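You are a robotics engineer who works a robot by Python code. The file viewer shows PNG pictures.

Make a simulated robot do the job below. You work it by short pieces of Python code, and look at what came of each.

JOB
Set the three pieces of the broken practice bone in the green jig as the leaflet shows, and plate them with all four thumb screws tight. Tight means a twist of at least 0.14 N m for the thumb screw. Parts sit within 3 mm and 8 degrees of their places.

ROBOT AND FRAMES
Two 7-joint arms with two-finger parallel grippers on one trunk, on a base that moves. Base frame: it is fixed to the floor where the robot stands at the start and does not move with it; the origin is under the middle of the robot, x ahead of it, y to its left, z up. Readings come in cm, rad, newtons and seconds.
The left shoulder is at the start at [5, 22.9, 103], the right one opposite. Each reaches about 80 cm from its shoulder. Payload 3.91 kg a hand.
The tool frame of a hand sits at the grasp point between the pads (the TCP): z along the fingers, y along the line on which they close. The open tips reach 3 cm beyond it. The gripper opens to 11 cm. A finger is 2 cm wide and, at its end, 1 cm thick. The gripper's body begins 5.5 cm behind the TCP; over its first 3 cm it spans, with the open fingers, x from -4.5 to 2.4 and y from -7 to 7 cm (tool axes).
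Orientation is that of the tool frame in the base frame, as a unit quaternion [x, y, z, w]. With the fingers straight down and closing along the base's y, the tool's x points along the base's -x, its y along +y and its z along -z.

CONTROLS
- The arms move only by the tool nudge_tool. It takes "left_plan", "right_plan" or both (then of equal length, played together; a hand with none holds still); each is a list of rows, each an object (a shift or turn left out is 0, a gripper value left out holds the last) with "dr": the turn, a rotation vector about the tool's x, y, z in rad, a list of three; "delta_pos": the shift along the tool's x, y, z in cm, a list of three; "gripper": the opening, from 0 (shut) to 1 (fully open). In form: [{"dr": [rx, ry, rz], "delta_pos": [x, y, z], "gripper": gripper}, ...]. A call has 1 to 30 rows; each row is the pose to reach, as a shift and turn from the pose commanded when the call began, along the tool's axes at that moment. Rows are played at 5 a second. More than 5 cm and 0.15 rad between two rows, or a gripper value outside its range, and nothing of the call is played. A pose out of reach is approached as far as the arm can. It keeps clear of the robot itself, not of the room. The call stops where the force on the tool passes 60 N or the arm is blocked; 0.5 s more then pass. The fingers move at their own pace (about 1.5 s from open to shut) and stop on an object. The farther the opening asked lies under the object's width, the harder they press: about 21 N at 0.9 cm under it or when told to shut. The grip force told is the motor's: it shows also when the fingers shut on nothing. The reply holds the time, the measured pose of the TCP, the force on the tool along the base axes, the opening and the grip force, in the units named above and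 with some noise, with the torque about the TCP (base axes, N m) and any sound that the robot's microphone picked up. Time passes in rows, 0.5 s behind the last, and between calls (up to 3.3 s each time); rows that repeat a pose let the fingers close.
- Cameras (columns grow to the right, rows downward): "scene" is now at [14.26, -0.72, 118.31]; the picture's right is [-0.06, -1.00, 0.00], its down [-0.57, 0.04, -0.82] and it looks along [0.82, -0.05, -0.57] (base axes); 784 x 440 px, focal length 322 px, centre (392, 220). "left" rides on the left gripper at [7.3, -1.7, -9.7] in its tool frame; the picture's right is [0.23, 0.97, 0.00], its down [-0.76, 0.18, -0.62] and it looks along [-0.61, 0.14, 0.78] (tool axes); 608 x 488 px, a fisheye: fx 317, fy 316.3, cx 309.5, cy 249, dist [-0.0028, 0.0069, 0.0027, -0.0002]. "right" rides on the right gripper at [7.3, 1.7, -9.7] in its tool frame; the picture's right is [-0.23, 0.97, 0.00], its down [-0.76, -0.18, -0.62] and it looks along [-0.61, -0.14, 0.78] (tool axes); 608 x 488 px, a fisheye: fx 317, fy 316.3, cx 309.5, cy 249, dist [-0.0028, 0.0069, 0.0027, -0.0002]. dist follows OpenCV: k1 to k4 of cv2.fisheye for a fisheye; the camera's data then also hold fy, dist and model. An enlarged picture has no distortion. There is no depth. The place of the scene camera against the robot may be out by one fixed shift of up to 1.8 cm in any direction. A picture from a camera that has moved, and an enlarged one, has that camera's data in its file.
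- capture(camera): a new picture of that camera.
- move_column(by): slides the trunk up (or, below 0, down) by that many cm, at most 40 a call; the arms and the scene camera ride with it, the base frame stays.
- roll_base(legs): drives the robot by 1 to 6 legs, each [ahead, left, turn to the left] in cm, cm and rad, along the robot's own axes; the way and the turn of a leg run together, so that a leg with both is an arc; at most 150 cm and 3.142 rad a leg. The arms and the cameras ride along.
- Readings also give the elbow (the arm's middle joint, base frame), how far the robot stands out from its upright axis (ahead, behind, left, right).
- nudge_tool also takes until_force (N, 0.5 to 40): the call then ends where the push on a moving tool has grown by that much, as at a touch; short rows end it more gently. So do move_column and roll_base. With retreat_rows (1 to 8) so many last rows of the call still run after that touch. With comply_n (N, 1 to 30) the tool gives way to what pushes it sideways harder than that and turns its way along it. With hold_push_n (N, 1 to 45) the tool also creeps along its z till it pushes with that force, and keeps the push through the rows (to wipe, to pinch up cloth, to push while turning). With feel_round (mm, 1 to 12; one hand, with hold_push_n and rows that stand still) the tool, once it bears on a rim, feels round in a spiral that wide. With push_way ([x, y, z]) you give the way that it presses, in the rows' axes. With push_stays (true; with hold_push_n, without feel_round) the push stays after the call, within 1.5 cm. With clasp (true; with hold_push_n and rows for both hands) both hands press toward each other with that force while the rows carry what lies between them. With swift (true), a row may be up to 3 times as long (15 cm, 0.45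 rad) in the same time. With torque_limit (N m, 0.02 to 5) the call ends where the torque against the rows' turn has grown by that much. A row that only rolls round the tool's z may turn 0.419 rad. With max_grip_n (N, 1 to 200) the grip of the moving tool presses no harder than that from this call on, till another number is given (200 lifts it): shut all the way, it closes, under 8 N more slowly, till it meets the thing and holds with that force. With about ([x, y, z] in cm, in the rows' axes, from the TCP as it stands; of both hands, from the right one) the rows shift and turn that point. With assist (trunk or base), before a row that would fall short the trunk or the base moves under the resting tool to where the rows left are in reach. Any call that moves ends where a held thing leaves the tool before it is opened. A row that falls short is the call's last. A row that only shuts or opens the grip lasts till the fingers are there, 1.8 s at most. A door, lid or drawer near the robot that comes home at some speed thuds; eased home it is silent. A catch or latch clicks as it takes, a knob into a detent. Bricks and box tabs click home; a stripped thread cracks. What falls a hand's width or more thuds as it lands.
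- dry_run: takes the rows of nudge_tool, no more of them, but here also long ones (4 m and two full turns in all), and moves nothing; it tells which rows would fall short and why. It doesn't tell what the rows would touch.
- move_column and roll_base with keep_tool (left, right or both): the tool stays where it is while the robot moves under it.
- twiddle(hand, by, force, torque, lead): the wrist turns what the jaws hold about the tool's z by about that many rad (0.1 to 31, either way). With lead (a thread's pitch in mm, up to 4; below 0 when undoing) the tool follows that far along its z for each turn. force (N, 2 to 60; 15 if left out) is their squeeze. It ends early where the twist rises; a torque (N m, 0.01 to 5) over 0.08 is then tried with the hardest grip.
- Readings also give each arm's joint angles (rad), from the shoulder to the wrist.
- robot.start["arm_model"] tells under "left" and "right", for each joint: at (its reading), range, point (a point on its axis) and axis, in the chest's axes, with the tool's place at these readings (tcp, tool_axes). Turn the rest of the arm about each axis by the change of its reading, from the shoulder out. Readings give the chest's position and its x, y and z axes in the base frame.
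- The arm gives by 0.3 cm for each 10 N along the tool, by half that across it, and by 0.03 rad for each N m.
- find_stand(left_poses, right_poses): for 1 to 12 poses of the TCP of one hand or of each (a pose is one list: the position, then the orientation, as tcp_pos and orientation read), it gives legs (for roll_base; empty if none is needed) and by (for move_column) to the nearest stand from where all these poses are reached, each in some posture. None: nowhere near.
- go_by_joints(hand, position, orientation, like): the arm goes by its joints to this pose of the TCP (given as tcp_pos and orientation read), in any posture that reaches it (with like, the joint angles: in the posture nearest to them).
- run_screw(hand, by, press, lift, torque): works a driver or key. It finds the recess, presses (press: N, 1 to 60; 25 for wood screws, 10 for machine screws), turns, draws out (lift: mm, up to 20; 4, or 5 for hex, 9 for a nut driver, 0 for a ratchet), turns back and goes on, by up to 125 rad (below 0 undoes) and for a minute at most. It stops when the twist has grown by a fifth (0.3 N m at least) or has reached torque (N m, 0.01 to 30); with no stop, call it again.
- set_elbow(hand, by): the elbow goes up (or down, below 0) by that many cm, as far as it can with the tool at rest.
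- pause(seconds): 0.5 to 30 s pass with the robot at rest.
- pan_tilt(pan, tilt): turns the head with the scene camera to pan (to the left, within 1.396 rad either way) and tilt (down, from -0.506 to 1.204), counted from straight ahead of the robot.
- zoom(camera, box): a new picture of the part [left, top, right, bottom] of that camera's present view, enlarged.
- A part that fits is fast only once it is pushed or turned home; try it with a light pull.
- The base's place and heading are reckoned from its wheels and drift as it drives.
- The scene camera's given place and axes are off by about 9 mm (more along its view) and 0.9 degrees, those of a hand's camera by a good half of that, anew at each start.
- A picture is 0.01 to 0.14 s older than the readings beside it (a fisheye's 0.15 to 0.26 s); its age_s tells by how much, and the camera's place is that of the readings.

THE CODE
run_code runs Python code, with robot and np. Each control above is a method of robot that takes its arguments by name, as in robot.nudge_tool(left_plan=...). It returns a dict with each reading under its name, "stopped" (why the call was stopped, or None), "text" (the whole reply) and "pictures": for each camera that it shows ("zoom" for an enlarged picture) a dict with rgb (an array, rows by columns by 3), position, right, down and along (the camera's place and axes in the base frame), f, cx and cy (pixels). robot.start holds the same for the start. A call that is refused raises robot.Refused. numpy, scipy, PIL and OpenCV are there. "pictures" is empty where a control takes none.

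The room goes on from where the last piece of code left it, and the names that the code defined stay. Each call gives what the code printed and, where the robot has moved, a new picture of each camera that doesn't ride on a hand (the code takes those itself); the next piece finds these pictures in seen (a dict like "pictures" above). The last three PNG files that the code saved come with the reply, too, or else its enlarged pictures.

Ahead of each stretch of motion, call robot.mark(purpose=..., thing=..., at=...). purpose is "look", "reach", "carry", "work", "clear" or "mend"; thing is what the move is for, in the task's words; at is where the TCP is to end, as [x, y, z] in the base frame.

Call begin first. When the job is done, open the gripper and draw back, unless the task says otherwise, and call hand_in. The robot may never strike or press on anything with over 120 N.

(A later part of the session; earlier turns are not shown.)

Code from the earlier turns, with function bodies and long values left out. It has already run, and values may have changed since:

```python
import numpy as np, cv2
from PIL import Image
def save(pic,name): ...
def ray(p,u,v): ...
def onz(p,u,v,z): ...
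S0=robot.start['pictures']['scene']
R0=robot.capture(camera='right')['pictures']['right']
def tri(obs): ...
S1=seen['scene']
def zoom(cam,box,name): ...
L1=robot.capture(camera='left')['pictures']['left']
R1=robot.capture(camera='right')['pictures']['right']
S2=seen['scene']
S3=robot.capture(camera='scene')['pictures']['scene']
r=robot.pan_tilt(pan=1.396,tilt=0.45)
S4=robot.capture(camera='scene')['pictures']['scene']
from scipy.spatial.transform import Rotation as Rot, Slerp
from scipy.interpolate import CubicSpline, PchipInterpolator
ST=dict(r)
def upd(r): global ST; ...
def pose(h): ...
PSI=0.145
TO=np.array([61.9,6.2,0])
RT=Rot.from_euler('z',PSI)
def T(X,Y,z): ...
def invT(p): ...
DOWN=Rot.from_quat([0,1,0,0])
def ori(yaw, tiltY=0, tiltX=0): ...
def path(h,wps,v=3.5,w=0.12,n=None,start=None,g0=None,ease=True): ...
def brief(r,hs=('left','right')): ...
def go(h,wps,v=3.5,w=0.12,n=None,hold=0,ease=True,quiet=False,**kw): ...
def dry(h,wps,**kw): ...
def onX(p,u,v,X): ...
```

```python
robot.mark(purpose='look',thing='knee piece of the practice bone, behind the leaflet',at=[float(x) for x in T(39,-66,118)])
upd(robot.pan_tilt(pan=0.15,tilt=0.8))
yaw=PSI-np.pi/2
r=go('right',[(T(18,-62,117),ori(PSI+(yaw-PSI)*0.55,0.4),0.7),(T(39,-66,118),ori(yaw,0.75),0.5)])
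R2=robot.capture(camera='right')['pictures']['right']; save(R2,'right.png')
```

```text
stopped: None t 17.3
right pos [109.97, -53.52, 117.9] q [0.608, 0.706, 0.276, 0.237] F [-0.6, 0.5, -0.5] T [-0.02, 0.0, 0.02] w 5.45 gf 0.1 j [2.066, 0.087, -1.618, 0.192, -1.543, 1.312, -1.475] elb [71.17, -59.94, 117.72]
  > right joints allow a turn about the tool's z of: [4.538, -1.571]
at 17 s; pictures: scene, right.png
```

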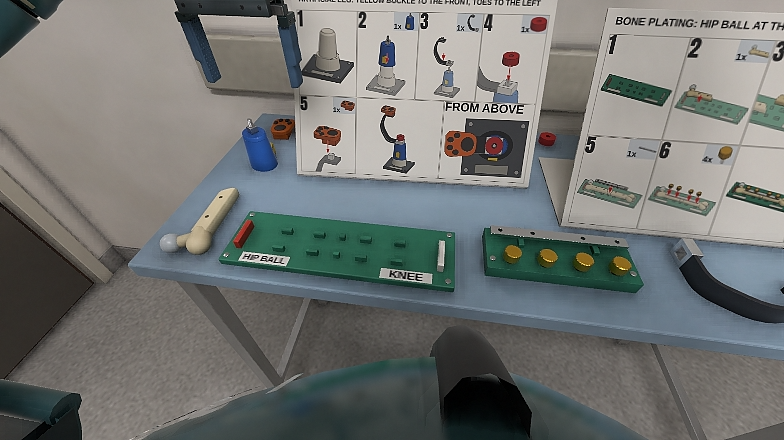

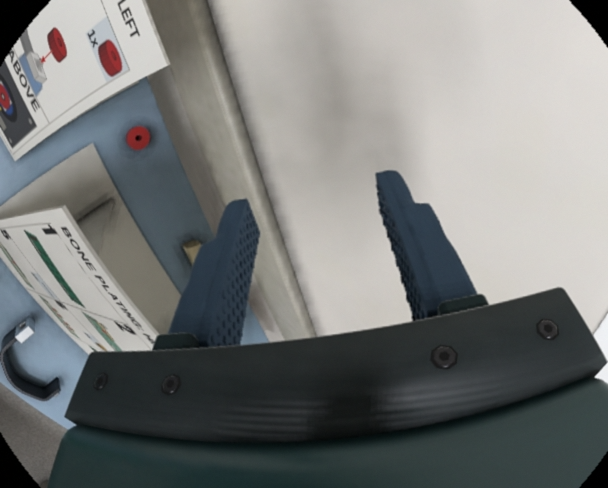

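```python
S5=seen['scene']
zoom('right',[110,180,270,340],'z0.png')
zoom('right',[0,100,260,360],'z1.png')
print({k:v for k,v in R2.items() if k!='rgb'})
for n,(u,v,z) in dict(knee=(190,245,82),red=(138,137,82),baseRL=(93,144,80.7),baseR=(160,285,80.7),rear=(150,85,80.5),rear2=(200,215,80.5),topL=(64,207,105.2),topR=(157,335,105.2),l1top=(168,65,105.2)).items(): print(n,invT(onz(R2,u,v,z)).round(1))
```

```text
{'position': array([103.73, -46.96, 126.28]), 'right': array([ 0.7408, -0.1181,  0.6612]), 'down': array([-0.4336, -0.8359,  0.3366]), 'along': array([ 0.5129, -0.5361, -0.6705]), 'f': 317.0, 'cx': 309.5, 'cy': 249.0, 'fy': 316.3, 'dist': array([-0.0028,  0.0069,  0.0027, -0.0002]), 'model': 'fisheye', 'age_s': 0.234}
knee [ 41.  -82.6  82. ]
red [ 41.1 -64.   82. ]
baseRL [ 35.3 -61.9  80.7]
baseR [ 33.5 -86.2  80.7]
rear [ 45.7 -58.1  80.5]
rear2 [ 45.  -79.8  80.5]
topL [ 30.9 -62.6 105.2]
topR [ 30.9 -75.  105.2]
l1top [ 40.8 -57.6 105.2]
at 17 s; pictures: z0.png, z1.png
```

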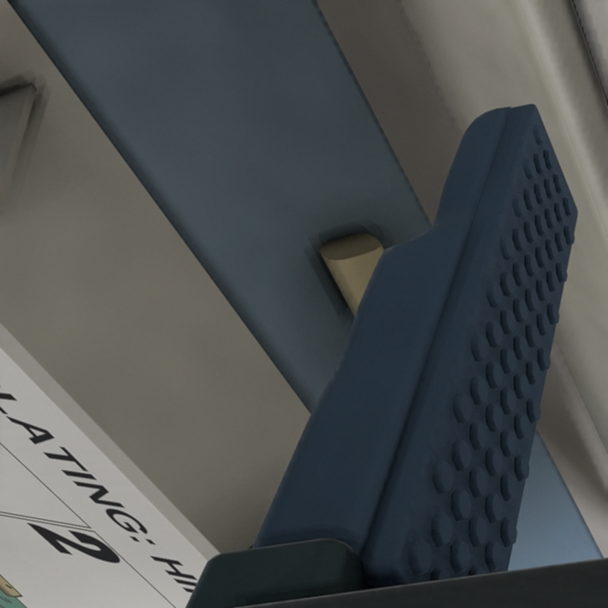

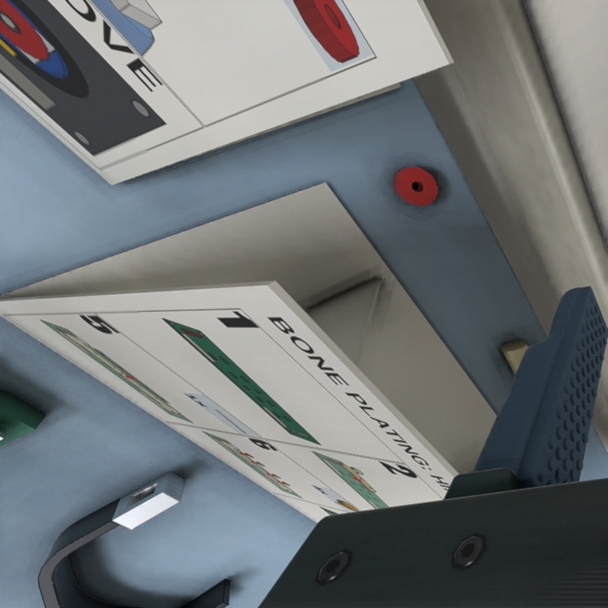

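```python
def zpt(q,u,v): return (q,u,v)
Za=zoom('scene',[570,0,650,45],'z0.png')
Zb=zoom('right',[130,20,330,220],'z1.png')
x,res=tri([(S5,608,8),(R2,64,207)]); print('leaf2 TL',invT(x).round(1),res)
x,res=tri([(S5,561,226),(R1,302,226),(S1,482,222)]); print('leaf2 BL',invT(x).round(1),res)
x,res=tri([(S5,538,158),(R2,93,144),(R1,326,314)]); print('leaf2 base rear L',invT(x).round(1),res)
x,res=tri([(S5,547,136),(R2,138,137)]); print('red',invT(x).round(1),res)
x,res=tri([(S1,440,14),(R2,168,65)]); print('leaf1 TR',invT(x).round(1),res)
x,res=tri([(S5,528,187),(R2,15,160),(R1,339,267)]); print('leaf1 BR',invT(x).round(1),res)
print(robot.find_stand(right_poses=[list(T(41,-87,83))+list(ori(PSI-np.pi/2).as_quat())]))
```

```text
leaf2 TL [ 31.1 -62.2 106. ] [0.25 0.25]
leaf2 BL [ 15.8 -62.2  81.7] [0.5  0.59 0.28]
leaf2 base rear L [ 35.3 -62.4  80.5] [0.33 0.55 0.87]
red [ 41.1 -64.1  82. ] [0.18 0.18]
leaf1 TR [ 40.5 -58.  105.7] [0.43 0.43]
leaf1 BR [ 24.9 -58.5  81. ] [0.35 0.56 0.71]
{'stopped': None, 'text': 'legs: [[15.0, -15.0, 0.0], [0.0, 0.0, 0.262]]\nby: 0.0', 'legs': [[15.0, -15.0, 0.0], [0.0, 0.0, 0.262]], 'by': 0.0, 'pictures': {}}
at 17 s; pictures: scene, z0.png, z1.png
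```

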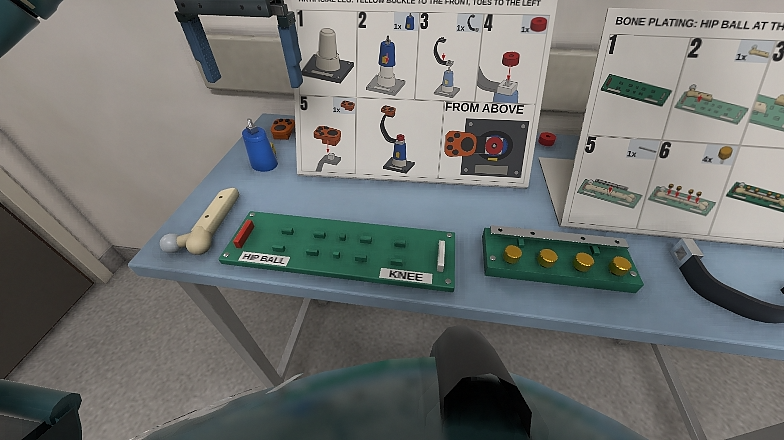

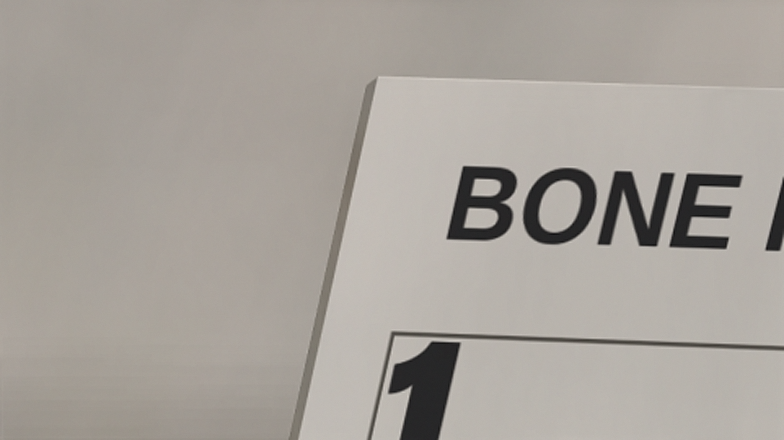

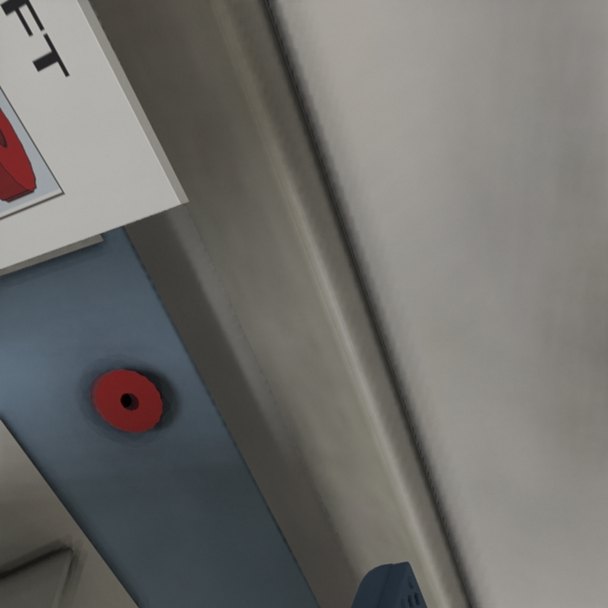

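```python
Z={}
Z['s5_jigL']=zoom('scene',[210,200,346,276],'z0.png')
Z['s5_jigR']=zoom('scene',[330,218,466,294],'z1.png')
Z['s5_hip']=zoom('scene',[130,182,266,258],'z2.png')
for k in Z: print(k,Z[k]['f'],Z[k]['cx'],Z[k]['cy'])
```

```text
s5_jigL 1854.6 1049.2 116.2
s5_jigR 1854.6 357.4 12.5
s5_hip 1854.6 1510.4 220.0
at 17 s; pictures: z0.png, z1.png, z2.png
```

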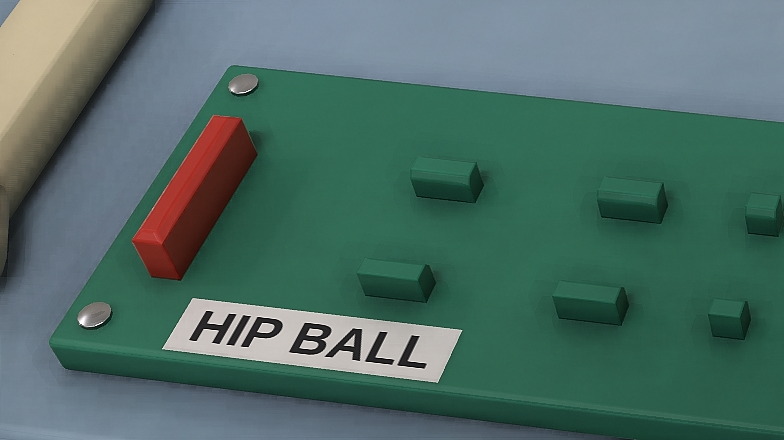

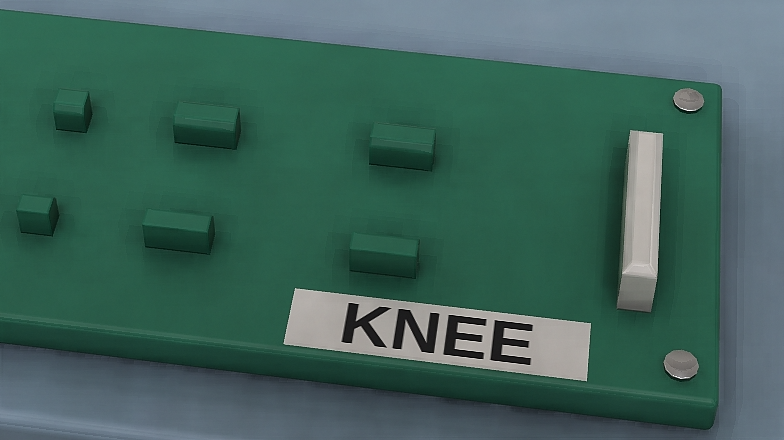

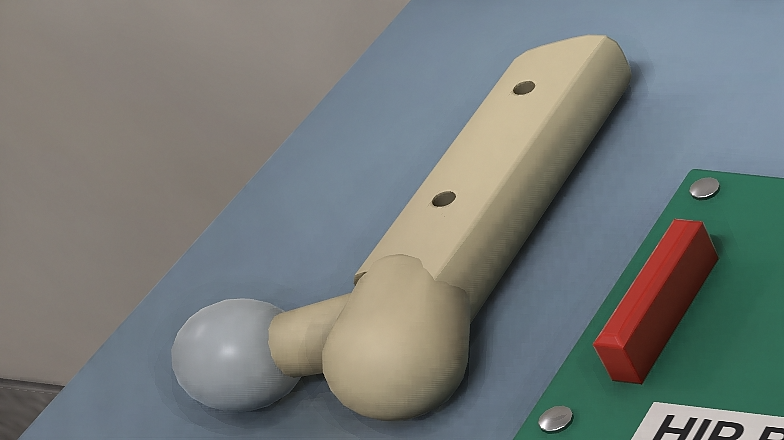

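```python
Z['l1_hip']=zoom('left',[335,0,495,130],'z0.png')
Z['s5_tray']=zoom('scene',[478,210,650,300],'z1.png')
Z['s5_leaf']=zoom('scene',[660,40,784,130],'z2.png')
print({k:v for k,v in Z['l1_hip'].items() if k!='rgb'})
```

```text
{'position': array([ 76.59,  -9.99, 111.5 ]), 'right': array([-3.591e-01,  9.333e-01,  1.000e-04]), 'down': array([0.7302, 0.2809, 0.6229]), 'along': array([ 0.5813,  0.2237, -0.7824]), 'f': 764.1, 'cx': -65.0, 'cy': 907.6, 'age_s': 0.219}
at 17 s; pictures: z0.png, z1.png, z2.png
```

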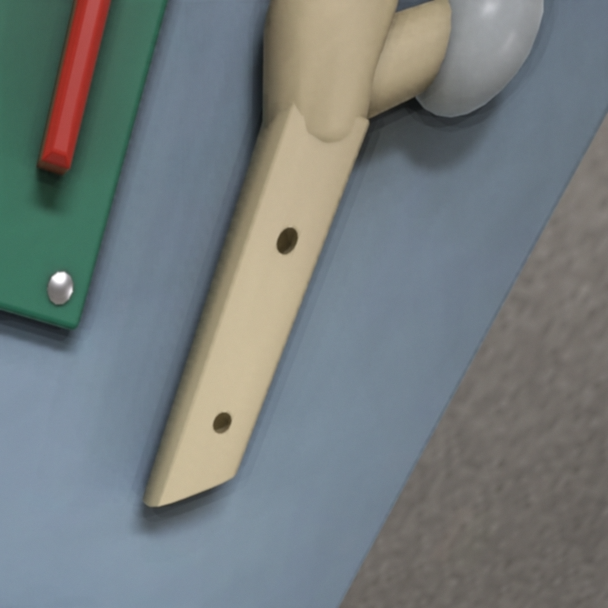

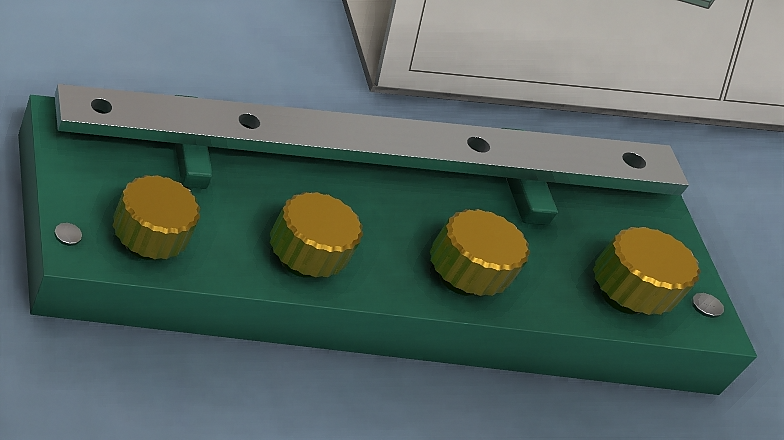

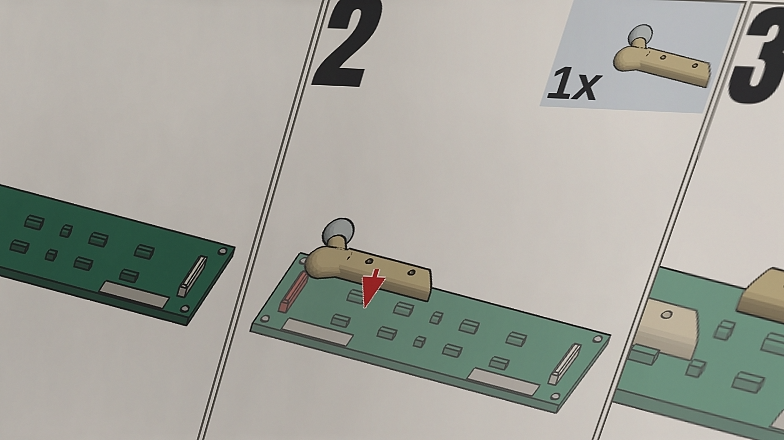

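```python
Z['l1_fA']=zoom('left',[115,145,215,245],'z0.png')
Z['l1_fB']=zoom('left',[385,200,485,300],'z1.png')
Z['s5_lf']=zoom('scene',[175,15,315,95],'z2.png')
def proj(p,x):
    d=np.array(x,float)-np.array(p['position']); c=np.array([d@p['right'],d@p['down'],d@p['along']])
    if 'dist' in p:
        rr=np.hypot(c[0],c[1]); th=np.arctan2(rr,c[2]); k=p['dist']; td=th*(1+k[0]*th**2+k[1]*th**4+k[2]*th**6+k[3]*th**8)
        s=td/max(rr,1e-9); return np.array([p['f']*c[0]*s+p['cx'],p['fy']*c[1]*s+p['cy']])
    return np.array([p['f']*c[0]/c[2]+p['cx'],p['f']*c[1]/c[2]+p['cy']])
pl,Rl=pose('left')
for k,sy in (('l1_fA',-1),('l1_fB',1),('s5_lf',1),('s5_lf',-1)):
    print(k,[ (sx,y,proj(Z[k],pl+Rl.apply([sx,sy*y,3])).round(0)) for sx in (1,-1) for y in (5.5,6.5)])
```

```text
l1_fA [(1, 5.5, array([469., 180.])), (1, 6.5, array([356., 156.])), (-1, 5.5, array([472., 367.])), (-1, 6.5, array([369., 346.]))]
l1_fB [(1, 5.5, array([203.,  99.])), (1, 6.5, array([302., 120.])), (-1, 5.5, array([112., 268.])), (-1, 6.5, array([204., 286.]))]
s5_lf [(1, 5.5, array([145., 367.])), (1, 6.5, array([106., 365.])), (-1, 5.5, array([191., 334.])), (-1, 6.5, array([153., 331.]))]
s5_lf [(1, 5.5, array([590., 397.])), (1, 6.5, array([632., 400.])), (-1, 5.5, array([623., 361.])), (-1, 6.5, array([663., 364.]))]
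at 17 s; pictures: z0.png, z1.png, z2.png
```

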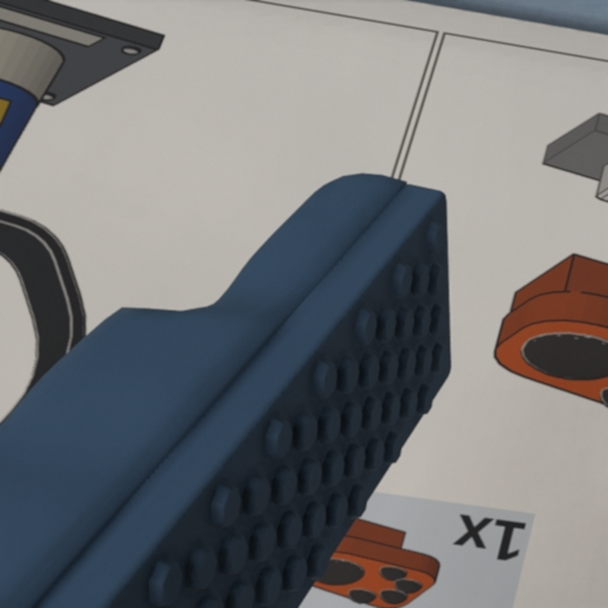

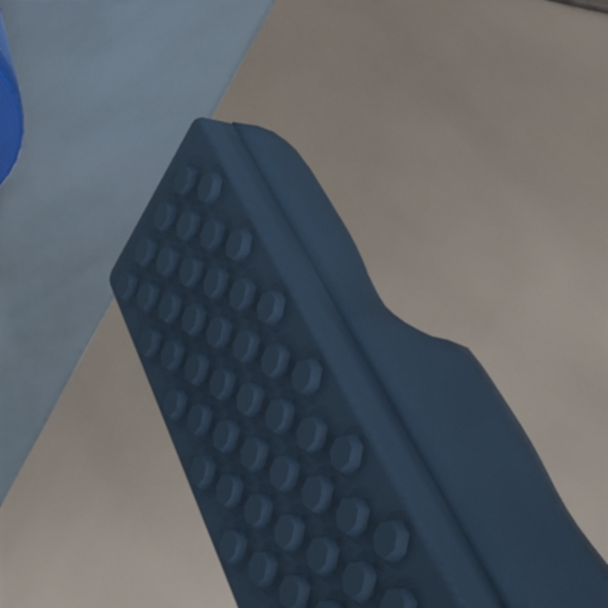

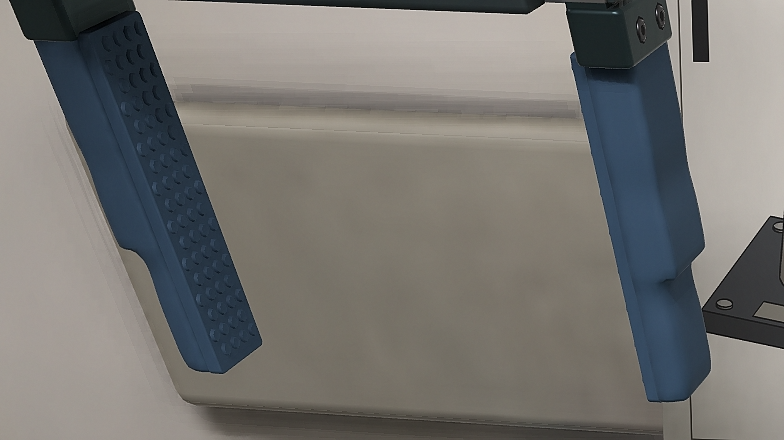

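```python
MS={'left':[],'right':[]}
def camR(p): return Rot.from_matrix(np.array([p['right'],p['down'],p['along']]).T)
for i in range(4):
    for h in ('left','right'):
        rr=robot.capture(camera=h); q=rr['pictures'][h]
        if i==0: print(rr.keys())
        p_,R_=pose(h)
        print(h,q['position'],R_.inv().apply(q['position']-p_).round(2),(R_.inv()*camR(q)).as_rotvec().round(4))
Z['r2_fA']=zoom('right',[180,185,280,285],'z0.png')
Z['r2_fB']=zoom('right',[360,155,460,255],'z1.png')
Z['l1_jigR']=zoom('left',[20,0,120,60],'z2.png')
print(ST['right_width'],ST['left_width'])
```

```text
dict_keys(['stopped', 'text', 'taken', 'pictures'])
left [ 76.59  -9.99 111.5 ] [ 7.23 -1.53 -9.58] [-0.5674 -0.4492  1.2856]
dict_keys(['stopped', 'text', 'taken', 'pictures'])
right [103.73 -46.96 126.28] [ 7.42  1.85 -9.68] [-0.4799 -0.6008  1.7234]
left [ 76.59  -9.99 111.5 ] [ 7.23 -1.53 -9.58] [-0.5674 -0.4492  1.2856]
right [103.73 -46.96 126.28] [ 7.42  1.85 -9.68] [-0.4799 -0.6008  1.7234]
left [ 76.59  -9.99 111.5 ] [ 7.23 -1.53 -9.58] [-0.5674 -0.4492  1.2856]
right [103.73 -46.96 126.28] [ 7.42  1.85 -9.68] [-0.4799 -0.6008  1.7234]
left [ 76.59  -9.99 111.5 ] [ 7.23 -1.53 -9.58] [-0.5674 -0.4492  1.2856]
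right [103.73 -46.96 126.28] [ 7.42  1.85 -9.68] [-0.4799 -0.6008  1.7234]
5.45 11.0
at 17 s; pictures: z0.png, z1.png, z2.png
```

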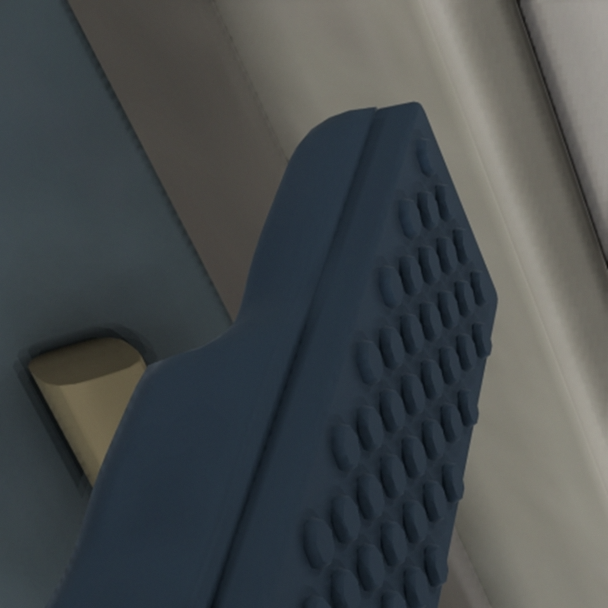

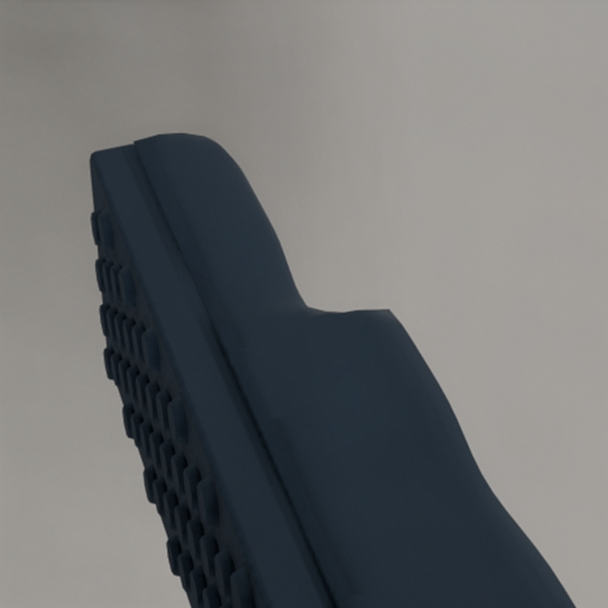

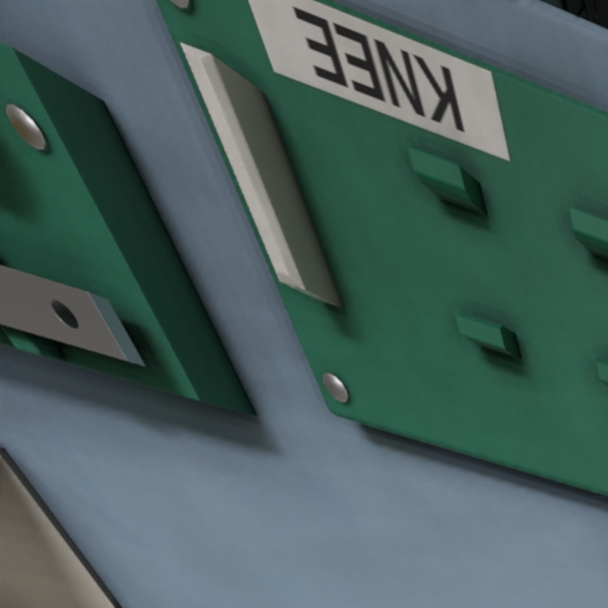

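```python
from scipy.optimize import least_squares
def mkR(a,b,c):
    U,_,Vt=np.linalg.svd(np.array([a,b,c],float).T); return Rot.from_matrix(U@Vt)
MN={'left':(np.array([7.3,-1.7,-9.68]),mkR([.227,.974,0],[-.7618,.1777,-.623],[-.6068,.1415,.782])),
    'right':(np.array([7.3,1.7,-9.68]),mkR([-.227,.974,0],[-.7618,-.1777,-.623],[-.6068,-.1415,.782]))}
SH={}   # shots: name -> dict(cam,stand,p,R (camera for scene, tool for hands), heading)
TP={}   # tool poses seen by others: name -> (stand,p,R)
OBS=[]  # (shot, pic intrinsics, feature, u, v, sigma_rad)
STAND=[0]
def shot(name,cam,pic,tcp=None,stand=None,heading=None):
    st=STAND[0] if stand is None else stand
    hd=ST['robot x, y, heading'][2] if heading is None else heading
    if cam=='scene': SH[name]=dict(cam=cam,stand=st,p=np.array(pic['position'],float),R=camR(pic),hd=hd)
    else:
        R_=camR(pic)*MN[cam][1].inv(); p_=np.array(pic['position'])-R_.apply(MN[cam][0])
        t=np.array(pose(cam)[0] if tcp is None else tcp,float)
        SH[name]=dict(cam=cam,stand=st,p=(p_+t)/2,R=R_,hd=hd,d=(p_-t).round(2))
def cdir(pic,u,v):
    d=ray(pic,u,v); return camR(pic).inv().apply(d)
def ob(sh,pic,feat,u,v,px=1.5):
    OBS.append((sh,feat,cdir(pic,u,v),max(px/pic['f'],0.0006)))
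CAL=dict(scene=np.zeros(9),left=np.zeros(6),right=np.zeros(6),pad=np.zeros(3))
FE={}; SD={0:np.zeros(3)}; SN={}
def campose(sh,cal=None,sn=None):
    cal=cal or CAL; s=SH[sh]; n=(sn or SN).get(sh,np.zeros(6)); c=cal[s['cam']]
    p=s['p']+n[:3]; R=Rot.from_rotvec(n[3:])*s['R']
    if s['cam']=='scene':
        return p+R.apply(c[:3])+Rot.from_euler('z',s['hd']).apply(c[6:9]), R*Rot.from_rotvec(c[3:6]),None
    mp,mR=MN[s['cam']]
    return p+R.apply(mp+c[:3]), R*mR*Rot.from_rotvec(c[3:6]),(p,R)
def tostand(x,st,sd=None):
    # world (stand 0 frame) -> the frame as reckoned at stand st
    d=(sd or SD)[st]; c=np.array([75,-30,0.]); return Rot.from_euler('z',d[2]).apply(np.array(x)-c)+c+[d[0],d[1],0]
PRI=[]  # extra constraints: functions of feature dict
def ba(verbose=True):
    shots=sorted({o[0] for o in OBS}|{o[1][1] for o in OBS if isinstance(o[1],tuple)})
    feats=sorted({o[1] for o in OBS if isinstance(o[1],str)})
    stands=sorted({SH[s]['stand'] for s in shots}-{0})
    for st in stands: SD.setdefault(st,np.zeros(3))
    for f in feats:
        if f not in FE:
            o=[o for o in OBS if o[1]==f][0]; p,R,_=campose(o[0]); d=R.apply(o[2]); FE[f]=p+d*(82-p[2])/d[2]
    x0=np.concatenate([CAL['scene'],CAL['left'],CAL['right'],CAL['pad']]+[SN.get(s,np.zeros(6)) for s in shots]+[FE[f] for f in feats]+[SD[s] for s in stands])
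    def unpack(x):
        cal=dict(scene=x[:9],left=x[9:15],right=x[15:21],pad=x[21:24]);i=24
        sn={s:x[i+6*k:i+6*k+6] for k,s in enumerate(shots)};i+=6*len(shots)
        fe={f:x[i+3*k:i+3*k+3] for k,f in enumerate(feats)};i+=3*len(feats)
        sd={s:x[i+3*k:i+3*k+3] for k,s in enumerate(stands)};sd[0]=np.zeros(3)
        return cal,sn,fe,sd
    def res(x,det=False):
        cal,sn,fe,sd=unpack(x); cp={}
        for s in shots:
            p,R,t=campose(s,cal,sn); cp[s]=(p,R.as_matrix(),None if t is None else (t[0],t[1].as_matrix()))
        out=[];D=[];c0=np.array([75,-30,0.])
        RS={s:np.array([[np.cos(d[2]),-np.sin(d[2]),0],[np.sin(d[2]),np.cos(d[2]),0],[0,0,1]]) for s,d in sd.items()}
        for sh,f,d,sg in OBS:
            p,R,_=cp[sh]
            if isinstance(f,tuple):
                _,ts,sx,sy,w=f; tp,tR=cp[ts][2]; a=cal['pad']
                X=tp+tR@np.array([sx*(1+a[0]),sy*(w/2+0.05+a[1]),3+a[2]])
            else:
                st=SH[sh]['stand']; X=RS[st]@(fe[f]-c0)+c0+[sd[st][0],sd[st][1],0]
            c=R.T@(X-p); L=np.linalg.norm(c); e=c/L-d
            out.append(e/sg); D.append((sh,f,round(float(np.linalg.norm(e)*L*10),2)))
        if det: return D
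        out.append(cal['scene']/[.45,.45,.7,.009,.009,.009,.8,.8,.8])
        for h in('left','right'): out.append(cal[h]/[.3,.3,.3,.005,.005,.005])
        out.append(cal['pad']/[.05,.05,.05])
        for s in shots: out.append(sn[s]/([.04]*3+[.001]*3 if SH[s]['cam']=='scene' else [.07]*3+[.0015]*3))
        for s in stands: out.append(sd[s]/[3,3,.05])
        for f in feats: out.append([(fe[f][2]-82)/30])
        for fn in PRI: out.append(np.atleast_1d(fn(fe)))
        return np.concatenate(out)
    sol=least_squares(res,x0,x_scale='jac',loss='soft_l1',f_scale=2.5)
    cal,sn,fe,sd=unpack(sol.x); CAL.update(cal); SN.update(sn); FE.update(fe); SD.update(sd)
    cov=np.linalg.pinv(sol.jac.T@sol.jac); _,_,sf,_=unpack(np.sqrt(np.diag(cov)))
    if verbose:
        print('cost',round(sol.cost,1),'n',len(OBS))
        for k in CAL: print(k,CAL[k].round(3))
        for s in stands: print('stand',s,SD[s].round(4))
        for f in feats: print(f,FE[f].round(2),invT(FE[f]).round(2),sf[f].round(2))
        print('worst mm',sorted(res(sol.x,True),key=lambda t:-t[2])[:6])
def fix(pic,sh):
    p,R,_=campose(sh); M=R.as_matrix(); q=dict(pic); q.update(position=p,right=M[:,0],down=M[:,1],along=M[:,2]); return q
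shot('S5','scene',S5); shot('S1','scene',S1); shot('L1','left',L1); shot('R1','right',R1,tcp=[69.68,-50.96,107.0]); shot('R2','right',R2)
print([(k,SH[k].get('d')) for k in SH])
ob('S5',Z['s5_jigL'],'jBL',243,84); ob('S5',Z['s5_jigL'],'jFL',94,314); ob('S5',Z['s5_jigR'],'jBR',688,99); ob('S5',Z['s5_jigR'],'jFR',681,364)
ob('S5',Z['s5_hip'],'hip1',443.5,198.5); ob('S5',Z['s5_hip'],'hip2',524,87.5)
ob('L1',Z['l1_hip'],'jBL',60,287);ob('L1',Z['l1_hip'],'hip1',287,240);ob('L1',Z['l1_hip'],'hip2',222,422)
ob('L1',Z['l1_jigR'],'jBR',336,387);ob('L1',Z['l1_jigR'],'tL',26,126);ob('L1',Z['l1_jigR'],'pl1',65,314)
for f,u,v in [('tL',68,233),('tR',708,304),('pl1',101.5,105.5),('pl2',249.5,121),('pl3',478.5,144.5),('pl4',634,160.5),('sc1',160,199),('sc2',322.5,217),('sc3',487,235.5),('sc4',657,254)]: ob('S5',Z['s5_tray'],f,u,v)
for k,sx,sy,u,v in [('l1_fA',1,-1,445,192),('l1_fA',-1,-1,451,372),('l1_fB',1,1,198,116),('l1_fB',-1,1,108,278)]: ob('L1',Z[k],('pad','L1',sx,sy,11.0),u,v,3)
for sx,sy,u,v in [(1,1,221,375),(-1,1,263,345),(1,-1,648,403)]: ob('S5',Z['s5_lf'],('pad','L1',sx,sy,11.0),u,v,2)
for k,sx,sy,u,v in [('r2_fA',1,-1,419,100),('r2_fA',-1,-1,498,295),('r2_fB',1,1,89,154)]: ob('R2',Z[k],('pad','R2',sx,sy,5.47),u,v,3)
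im=Image.fromarray(R1['rgb']).crop((215,90,445,225)).resize((230*5,135*5),Image.BICUBIC); im.save('z0.png')
```

```text
[('S5', None), ('S1', None), ('L1', array([ 0.03,  0.19, -0.1 ])), ('R1', array([0.08, 0.  , 0.08])), ('R2', array([0.11, 0.14, 0.12]))]
at 17 s; pictures: z0.png
```

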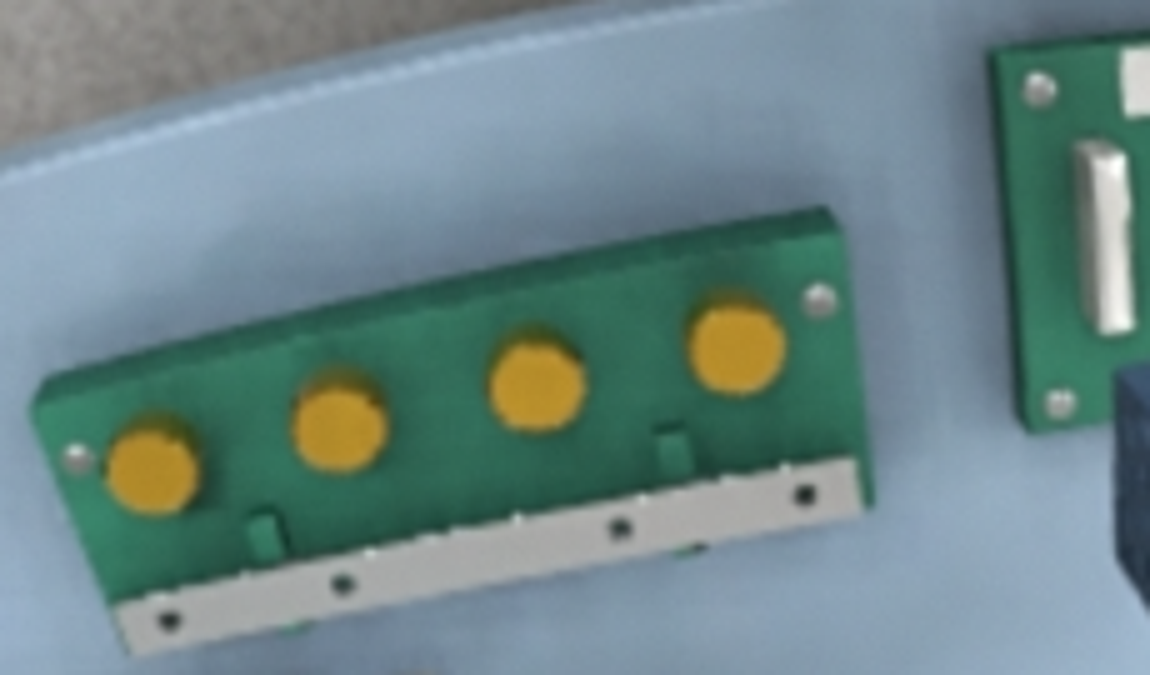

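```python
for f,u,v in [('jFR',1039,90),('jBR',1059,405),('tL',819,301),('tR',77,459),('pl1',805,495),('pl2',620,528),('pl3',343,584),('pl4',169,621),('sc1',737,351),('sc2',537,388),('sc3',339,430),('sc4',153,474)]:
    ob('R1',R1,f,215+u/5,90+v/5,0.5)
ob('S5',S5,'red',547.3,136.2,0.7); ob('R2',Zb,'red',127,401,2); ob('S5',Za,'lf2TL',378,77,3); ob('R2',R2,'lf2TL',63,207.5,1)
def level(names,s=0.03):
    return lambda fe: [(fe[n][2]-fe[names[0]][2])/s for n in names[1:] if n in fe]
def rect(fe):
    a=fe['jBL']-fe['jFL'];b=fe['jBR']-fe['jFR'];c=fe['jFR']-fe['jFL']
    return np.r_[(a-b)[:2]/0.02,(a@c)/np.linalg.norm(c)/0.02]
PRI[:]=[level(['jBL','jFL','jBR','jFR']),level(['pl1','pl2','pl3','pl4']),level(['sc1','sc2','sc3','sc4']),level(['tL','tR']),level(['hip1','hip2'],0.08),rect]
ba()
for a,b in [('jFL','jFR'),('jFL','jBL'),('hip1','hip2'),('pl1','pl2'),('pl2','pl3'),('pl3','pl4'),('sc1','sc4')]:
    d=FE[b]-FE[a]; print(a,b,np.linalg.norm(d).round(2),np.arctan2(d[1],d[0]).round(3))
```

```text
cost 12.4 n 48
scene [-4.100e-02  1.870e-01 -1.049e+00  2.000e-03 -6.000e-03 -1.000e-03
 -1.587e+00 -5.200e-02  4.440e-01]
left [ 0.046  0.267  0.105  0.002  0.002 -0.002]
right [-0.227 -0.343  0.537 -0.006  0.005 -0.007]
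pad [-0.031  0.053 -0.017]
hip1 [71.55 -0.92 82.47] [ 8.52 -8.44 82.47] [0.11 0.12 0.14]
hip2 [75.97 -0.1  82.47] [13.01 -8.27 82.47] [0.12 0.12 0.14]
jBL [74.76 -6.37 81.38] [ 10.91 -14.29  81.38] [0.11 0.11 0.14]
jBR [ 79.26 -37.24  81.38] [ 10.9  -45.49  81.38] [0.12 0.09 0.14]
jFL [66.67 -7.55 81.38] [  2.73 -14.29  81.38] [0.11 0.11 0.14]
jFR [ 71.16 -38.42  81.38] [  2.72 -45.49  81.38] [0.11 0.1  0.14]
lf2TL [101.76 -51.38 106.49] [ 31.13 -62.74 106.49] [0.14 0.08 0.15]
pl1 [ 80.57 -44.13  83.26] [ 11.2  -52.5   83.26] [0.14 0.1  0.18]
pl2 [ 81.19 -48.58  83.26] [ 11.17 -56.99  83.26] [0.15 0.11 0.18]
pl3 [ 82.19 -55.32  83.26] [ 11.19 -63.8   83.26] [0.16 0.13 0.18]
pl4 [ 82.83 -59.78  83.26] [ 11.18 -68.31  83.26] [0.17 0.15 0.18]
red [111.75 -52.03  81.8 ] [ 40.91 -64.82  81.8 ] [0.27 0.14 0.33]
sc1 [ 76.4  -45.85  84.12] [  6.83 -53.6   84.12] [0.13 0.1  0.18]
sc2 [ 77.02 -50.3   84.12] [  6.8  -58.1   84.12] [0.14 0.11 0.18]
sc3 [ 77.66 -54.75  84.12] [  6.78 -62.59  84.12] [0.14 0.12 0.19]
sc4 [ 78.3  -59.19  84.12] [  6.78 -67.07  84.12] [0.15 0.14 0.19]
tL [ 76.04 -43.67  82.18] [  6.79 -51.39  82.18] [0.13 0.1  0.19]
tR [ 78.63 -61.49  82.18] [  6.78 -69.4   82.18] [0.16 0.16 0.19]
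worst mm [('S5', 'red', 0.79), ('R2', 'red', 0.54), ('R1', 'sc1', 0.36), ('S5', ('pad', 'L1', -1, 1, 11.0), 0.32), ('L1', 'jBR', 0.28), ('R1', 'jFR', 0.28)]
jFL jFR 31.2 -1.426
jFL jBL 8.18 0.144
hip1 hip2 4.49 0.183
pl1 pl2 4.5 -1.432
pl2 pl3 6.81 -1.424
pl3 pl4 4.51 -1.427
sc1 sc4 13.47 -1.429
at 17 s; pictures: none, as the robot has not moved
```

```python
JC=np.mean([FE[k] for k in ('jBL','jFL','jBR','jFR')],axis=0); print(JC,invT(JC))
def J(x): # jig coords: a = back, b = left, z
    d=RT.inv().apply(np.array(x)-JC); return np.array([d[0],d[1],x[2]]).round(2)
zl=fix(Z['s5_jigL'],'S5'); zr=fix(Z['s5_jigR'],'S5'); zh=fix(Z['s5_hip'],'S5'); lh=fix(Z['l1_hip'],'L1'); lr=fix(Z['l1_jigR'],'L1')
print('label corner',J(tri([(zr,591,323),(lr,275,70)])[0]),tri([(zr,591,323),(lr,275,70)])[1], J(tri([(zr,295,288.5),(lr,510,161)])[0]))
zj=81.3
for n,q,pts in [('front blk1',zl,[(365,296),(427,302),(435,284)]),('back blk1',zl,[(417,196),(476,202),(483,184)]),('front blk2',zl,[(558,318),(621,324),(628,305)]),('back blk2',zl,[(601,217),(661,223),(667,205)]),('front mid',zl,[(712,336),(744,339),(750,320)]),('red',zl,[(151,277),(180,279),(257,153)]),
   ('back mid',zr,[(55,129),(86,132)]),('front blk3',zr,[(145,247),(209,253)]),('back blk3',zr,[(175,143),(236,149)]),('front blk4',zr,[(350,271),(416,277)]),('back blk4',zr,[(370,164),(432,170)]),('white',zr,[(617,308),(651,311)]),('corners',zr,[(720,86),(717,400)])]:
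    print(n,[J(onz(q,u,v,zj))[:2] for u,v in pts])
# heights
def height(q,top,x):
    zs=np.arange(79,86,0.01); return zs[np.argmin([np.linalg.norm(proj(q,[x[0],x[1],z])-top) for z in zs])].round(2)
print('blk top',height(zr,(349,251),onz(zr,350,271,zj)),'white top',height(zr,(621,277),onz(zr,617,308,zj)),'red',height(zl,(134,240),onz(zl,151,277,zj)),'table',height(zr,(712,430),onz(zr,717,400,zj)))
h1,h2=FE['hip1'],FE['hip2']; e=(h2-h1); e[2]=0; e/=np.linalg.norm(e); nn=np.array([-e[1],e[0],0])
def H(x): return np.array([(x-h2)@e,(x-h2)@nn,x[2]]).round(2)
for n,q,pts in [('top scene',zh,[(513,58),(606,37),(437,279),(356,275)]),('top left',lh,[(234,477),(157,504),(293,105),(360,118)])]:
    print(n,[H(onz(q,u,v,82.47)) for u,v in pts])
print('side',H(onz(zh,631,70,81.4)),H(onz(zh,474,316,80.9)),H(onz(lh,145,497,81.4)),H(onz(lh,262,125,81.4)))
print('troch',H(onz(zh,396,351,82.2)),H(onz(zh,388,420,81.3)),'ball',H(onz(zh,238,354,82)))
```

```text
[ 72.96479476 -22.39214812  81.37888595] [  6.81733081 -29.89087851  81.37888595]
label corner [ -3.23 -13.49  81.3 ] [0.02 0.02] [-3.21 -6.5  81.28]
front blk1 [array([-2.53,  9.28]), array([-2.49,  7.68]), array([-1.92,  7.7 ])]
back blk1 [array([0.84, 9.27]), array([0.86, 7.67]), array([1.49, 7.71])]
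front blk2 [array([-2.52,  4.3 ]), array([-2.48,  2.71]), array([-1.88,  2.72])]
back blk2 [array([0.82, 4.28]), array([0.84, 2.69]), array([1.46, 2.71])]
front mid [array([-2.52,  0.4 ]), array([-2.5, -0.4]), array([-1.91, -0.39])]
red [array([-2.71, 14.85]), array([-2.67, 14.1 ]), array([ 1.71, 14.09])]
back mid [array([0.83, 0.41]), array([ 0.84, -0.4 ])]
front blk3 [array([-2.53, -2.71]), array([-2.48, -4.28])]
back blk3 [array([ 0.8 , -2.73]), array([ 0.83, -4.3 ])]
front blk4 [array([-2.53, -7.73]), array([-2.48, -9.31])]
back blk4 [array([ 0.82, -7.74]), array([ 0.85, -9.3 ])]
white [array([ -2.7 , -14.09]), array([ -2.67, -14.89])]
corners [array([  4.73, -16.42]), array([ -4.9 , -16.44])]
blk top 82.09 white top 82.51 red 82.67 table 80.07
top scene [array([ 1.18,  0.92, 82.47]), array([ 2.36, -1.33, 82.47]), array([-7.28, -1.31, 82.47]), array([-7.36,  0.83, 82.47])]
top left [array([ 1.39,  1.04, 82.47]), array([ 2.64, -1.19, 82.47]), array([-7.02, -1.1 , 82.47]), array([-7.12,  0.76, 82.47])]
side [ 2.17 -1.8  81.4 ] [-7.13 -1.56 80.9 ] [ 2.66 -1.38 81.4 ] [-6.71 -1.45 81.4 ]
troch [-9.47 -1.29 82.2 ] [-10.92  -1.47  81.3 ] ball [-9.82  2.77 82.  ]
at 17 s; pictures: none, as the robot has not moved
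```

```python
shot('S2','scene',S2); shot('S3','scene',S3); shot('S4','scene',S4); shot('S0','scene',S0,heading=0.0)
s0,s1,s2,s3,s4,s5=[fix(p,n) for p,n in [(S0,'S0'),(S1,'S1'),(S2,'S2'),(S3,'S3'),(S4,'S4'),(S5,'S5')]]
r1=fix(R1,'R1'); r2=fix(R2,'R2'); rA=fix(Z['r2_fA'],'R2'); zb=fix(Zb,'R2')
TZ=80.2
def TT(p,u,v,z): return invT(onz(p,u,v,z)).round(1)
print('knee edge',TT(rA,28,365,81.3),TT(rA,92,485,81.3),'cut',TT(rA,45,385,82.3),TT(rA,140,362,82.3))
print('table rear',TT(zb,123,229,TZ),TT(zb,318,605,TZ),TT(rA,70,0,TZ),TT(rA,228,320,TZ))
print('rail corner',invT(tri([(s0,272,100),(s4,729,203)])[0]))
print('rail top front/back (z95.5)',TT(zb,245,100,95.5),TT(zb,410,520,95.5),TT(zb,290,70,95.5),TT(zb,465,590,95.5),'bottom(z83.5)',TT(zb,190,210,83.5),TT(zb,350,550,83.5))
print('table front',TT(s5,130,266,TZ),TT(s5,780,348,TZ),'FR corner',TT(r1,1,218,TZ),'right edge',TT(s1,727,156,TZ),TT(s1,784,196,TZ),TT(s2,327,207,TZ))
print('leaf2 BR',invT(tri([(s1,711,205),(r1,85,271),(s2,299,239)])[0]),'TR',TT(s1,742,17,106.5),TT(s2,223,121,106.5))
print('FR leg foot',TT(s1,613,420,0),TT(r1,160,110,0),TT(s0,650,354,0),'FL foot',TT(s0,371,420,0),TT(r1,458,45,0),'RR',TT(s0,583,286,0))
print('cart top',[TT(s3,u,v,90) for u,v in [(373,157),(493,160)]],'cart foot',TT(r1,20,175,2), 'cart base', TT(s3,379,277,10),TT(s3,471,297,10))
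print('cart tri',invT(tri([(s2,441,121),(s3,373,156)])[0]))
print('wall right',TT(s3,500,265,0),TT(s3,340,254,0))
print('steel',TT(s3,607,197,85),TT(s3,784,315,85),'bucket',TT(s3,570,335,0))
print('stump',invT(tri([(s0,765,134),(r1,18,285)])[0]),'wedge',invT(tri([(s1,716,231),(r1,80,240),(s3,240,306)])[0]))
print('base things',TT(r1,293,10,5),TT(r1,293,10,30),TT(r1,425,2,5))
print('shelf',onX(s3,165,75,50),onX(s3,150,12,50),onX(s3,340,42,25),onX(s3,215,0,25))
```

```text
knee edge [ 40.  -82.7  81.3] [ 39.8 -86.9  81.3] cut [ 40.  -82.9  82.3] [ 42.4 -83.8  82.3]
table rear [ 45.5 -57.6  80.2] [ 45.5 -81.8  80.2] [ 45.7 -75.   80.2] [ 45.6 -85.4  80.2]
rail corner [47.98624036 14.69051519 95.64      ]
rail top front/back (z95.5) [ 47.6 -55.4  95.5] [ 47.9 -72.6  95.5] [ 49.8 -54.8  95.5] [ 49.7 -78.   95.5] bottom(z83.5) [ 48.1 -57.6  83.5] [ 48.5 -77.8  83.5]
table front [-0.4 -0.8 80.2] [ -0.2 -83.8  80.2] FR corner [  -0.5 -119.7   80.2] right edge [  31.2 -122.6   80.2] [  17.4 -121.1   80.2] [  19.4 -123.1   80.2]
leaf2 BR [  16.32258197 -105.39450943   80.32      ] TR [  31.5 -105.2  106.5] [  30.9 -105.3  106.5]
FR leg foot [   3.  -117.7    0. ] [   2.9 -118.2    0. ] [   3.3 -117.3    0. ] FL foot [ 1.7 -2.7  0. ] [ 3.3 -3.5  0. ] RR [  41.8 -116.2    0. ]
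cart top [array([   5.3, -201. ,   90. ]), array([ -49.4, -203.5,   90. ])] cart foot [  -1.1 -213.8    2. ] cart base [   8.3 -222.2   10. ] [ -47.5 -210.9   10. ]
cart tri [  13.87434001 -237.18376586   82.92      ]
wall right [ -71.9 -267.8    0. ] [  48.3 -263.9    0. ]
steel [ -85.1 -172.2   85. ] [ -87.7 -109.2   85. ] bucket [ -98.6 -200.3    0. ]
stump [   9.31214968 -110.90942912   90.21      ] wedge [   9.77278049 -100.55735111   80.55      ]
base things [-17.  -59.4   5. ] [-14.9 -58.7  30. ] [-13.3 -15.9   5. ]
shelf [  50.  -140.2  123.9] [  50.  -140.5  139. ] [  25.  -221.8  140.1] [  25.  -132.5  139.1]
at 17 s; pictures: none, as the robot has not moved
```

```python
def overlay(pic,segs,name,scale=2,crop=None):
    im=cv2.resize(np.ascontiguousarray(pic['rgb']),None,fx=scale,fy=scale,interpolation=cv2.INTER_CUBIC)
    for a,b,col in segs:
        pts=np.array([proj(pic,np.array(a)+(np.array(b)-np.array(a))*t)*scale for t in np.linspace(0,1,8)])
        cv2.polylines(im,[np.round(pts*16).astype(np.int32)],False,col,1,cv2.LINE_AA,4)
    if crop: im=im[crop[1]*scale:crop[3]*scale,crop[0]*scale:crop[2]*scale]
    Image.fromarray(im).save(name)
def boxsegs(p,R,lo,hi,col):
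    import itertools
    C={k:p+R.apply([(lo,hi)[k[i]][i] for i in range(3)]) for k in itertools.product((0,1),repeat=3)}
    return [(C[a],C[b],col) for a in C for b in C if a<b and sum(x!=y for x,y in zip(a,b))==1]
pl0=np.array([51.86,26.81,101.9]); pr0=np.array([32.13,-14.42,107.1])
segs=[]
for p_ in (pl0,pr0):
    segs+=boxsegs(p_,DOWN,[-2.4,-6.3,-8.0],[2.4,6.3,-5.5],(255,0,0))+boxsegs(p_,DOWN,[-1,-5.5,-5],[1,5.5,3],(255,255,0))+boxsegs(p_,DOWN,[-4.5,-6.3,-11.5],[2.4,6.3,-8.0],(0,255,0))
overlay(s0,segs,'z0.png',3,(430,0,784,250)); overlay(s0,segs,'z1.png',4,(20,0,260,200))
```

```text
at 17 s; pictures: z0.png, z1.png
```

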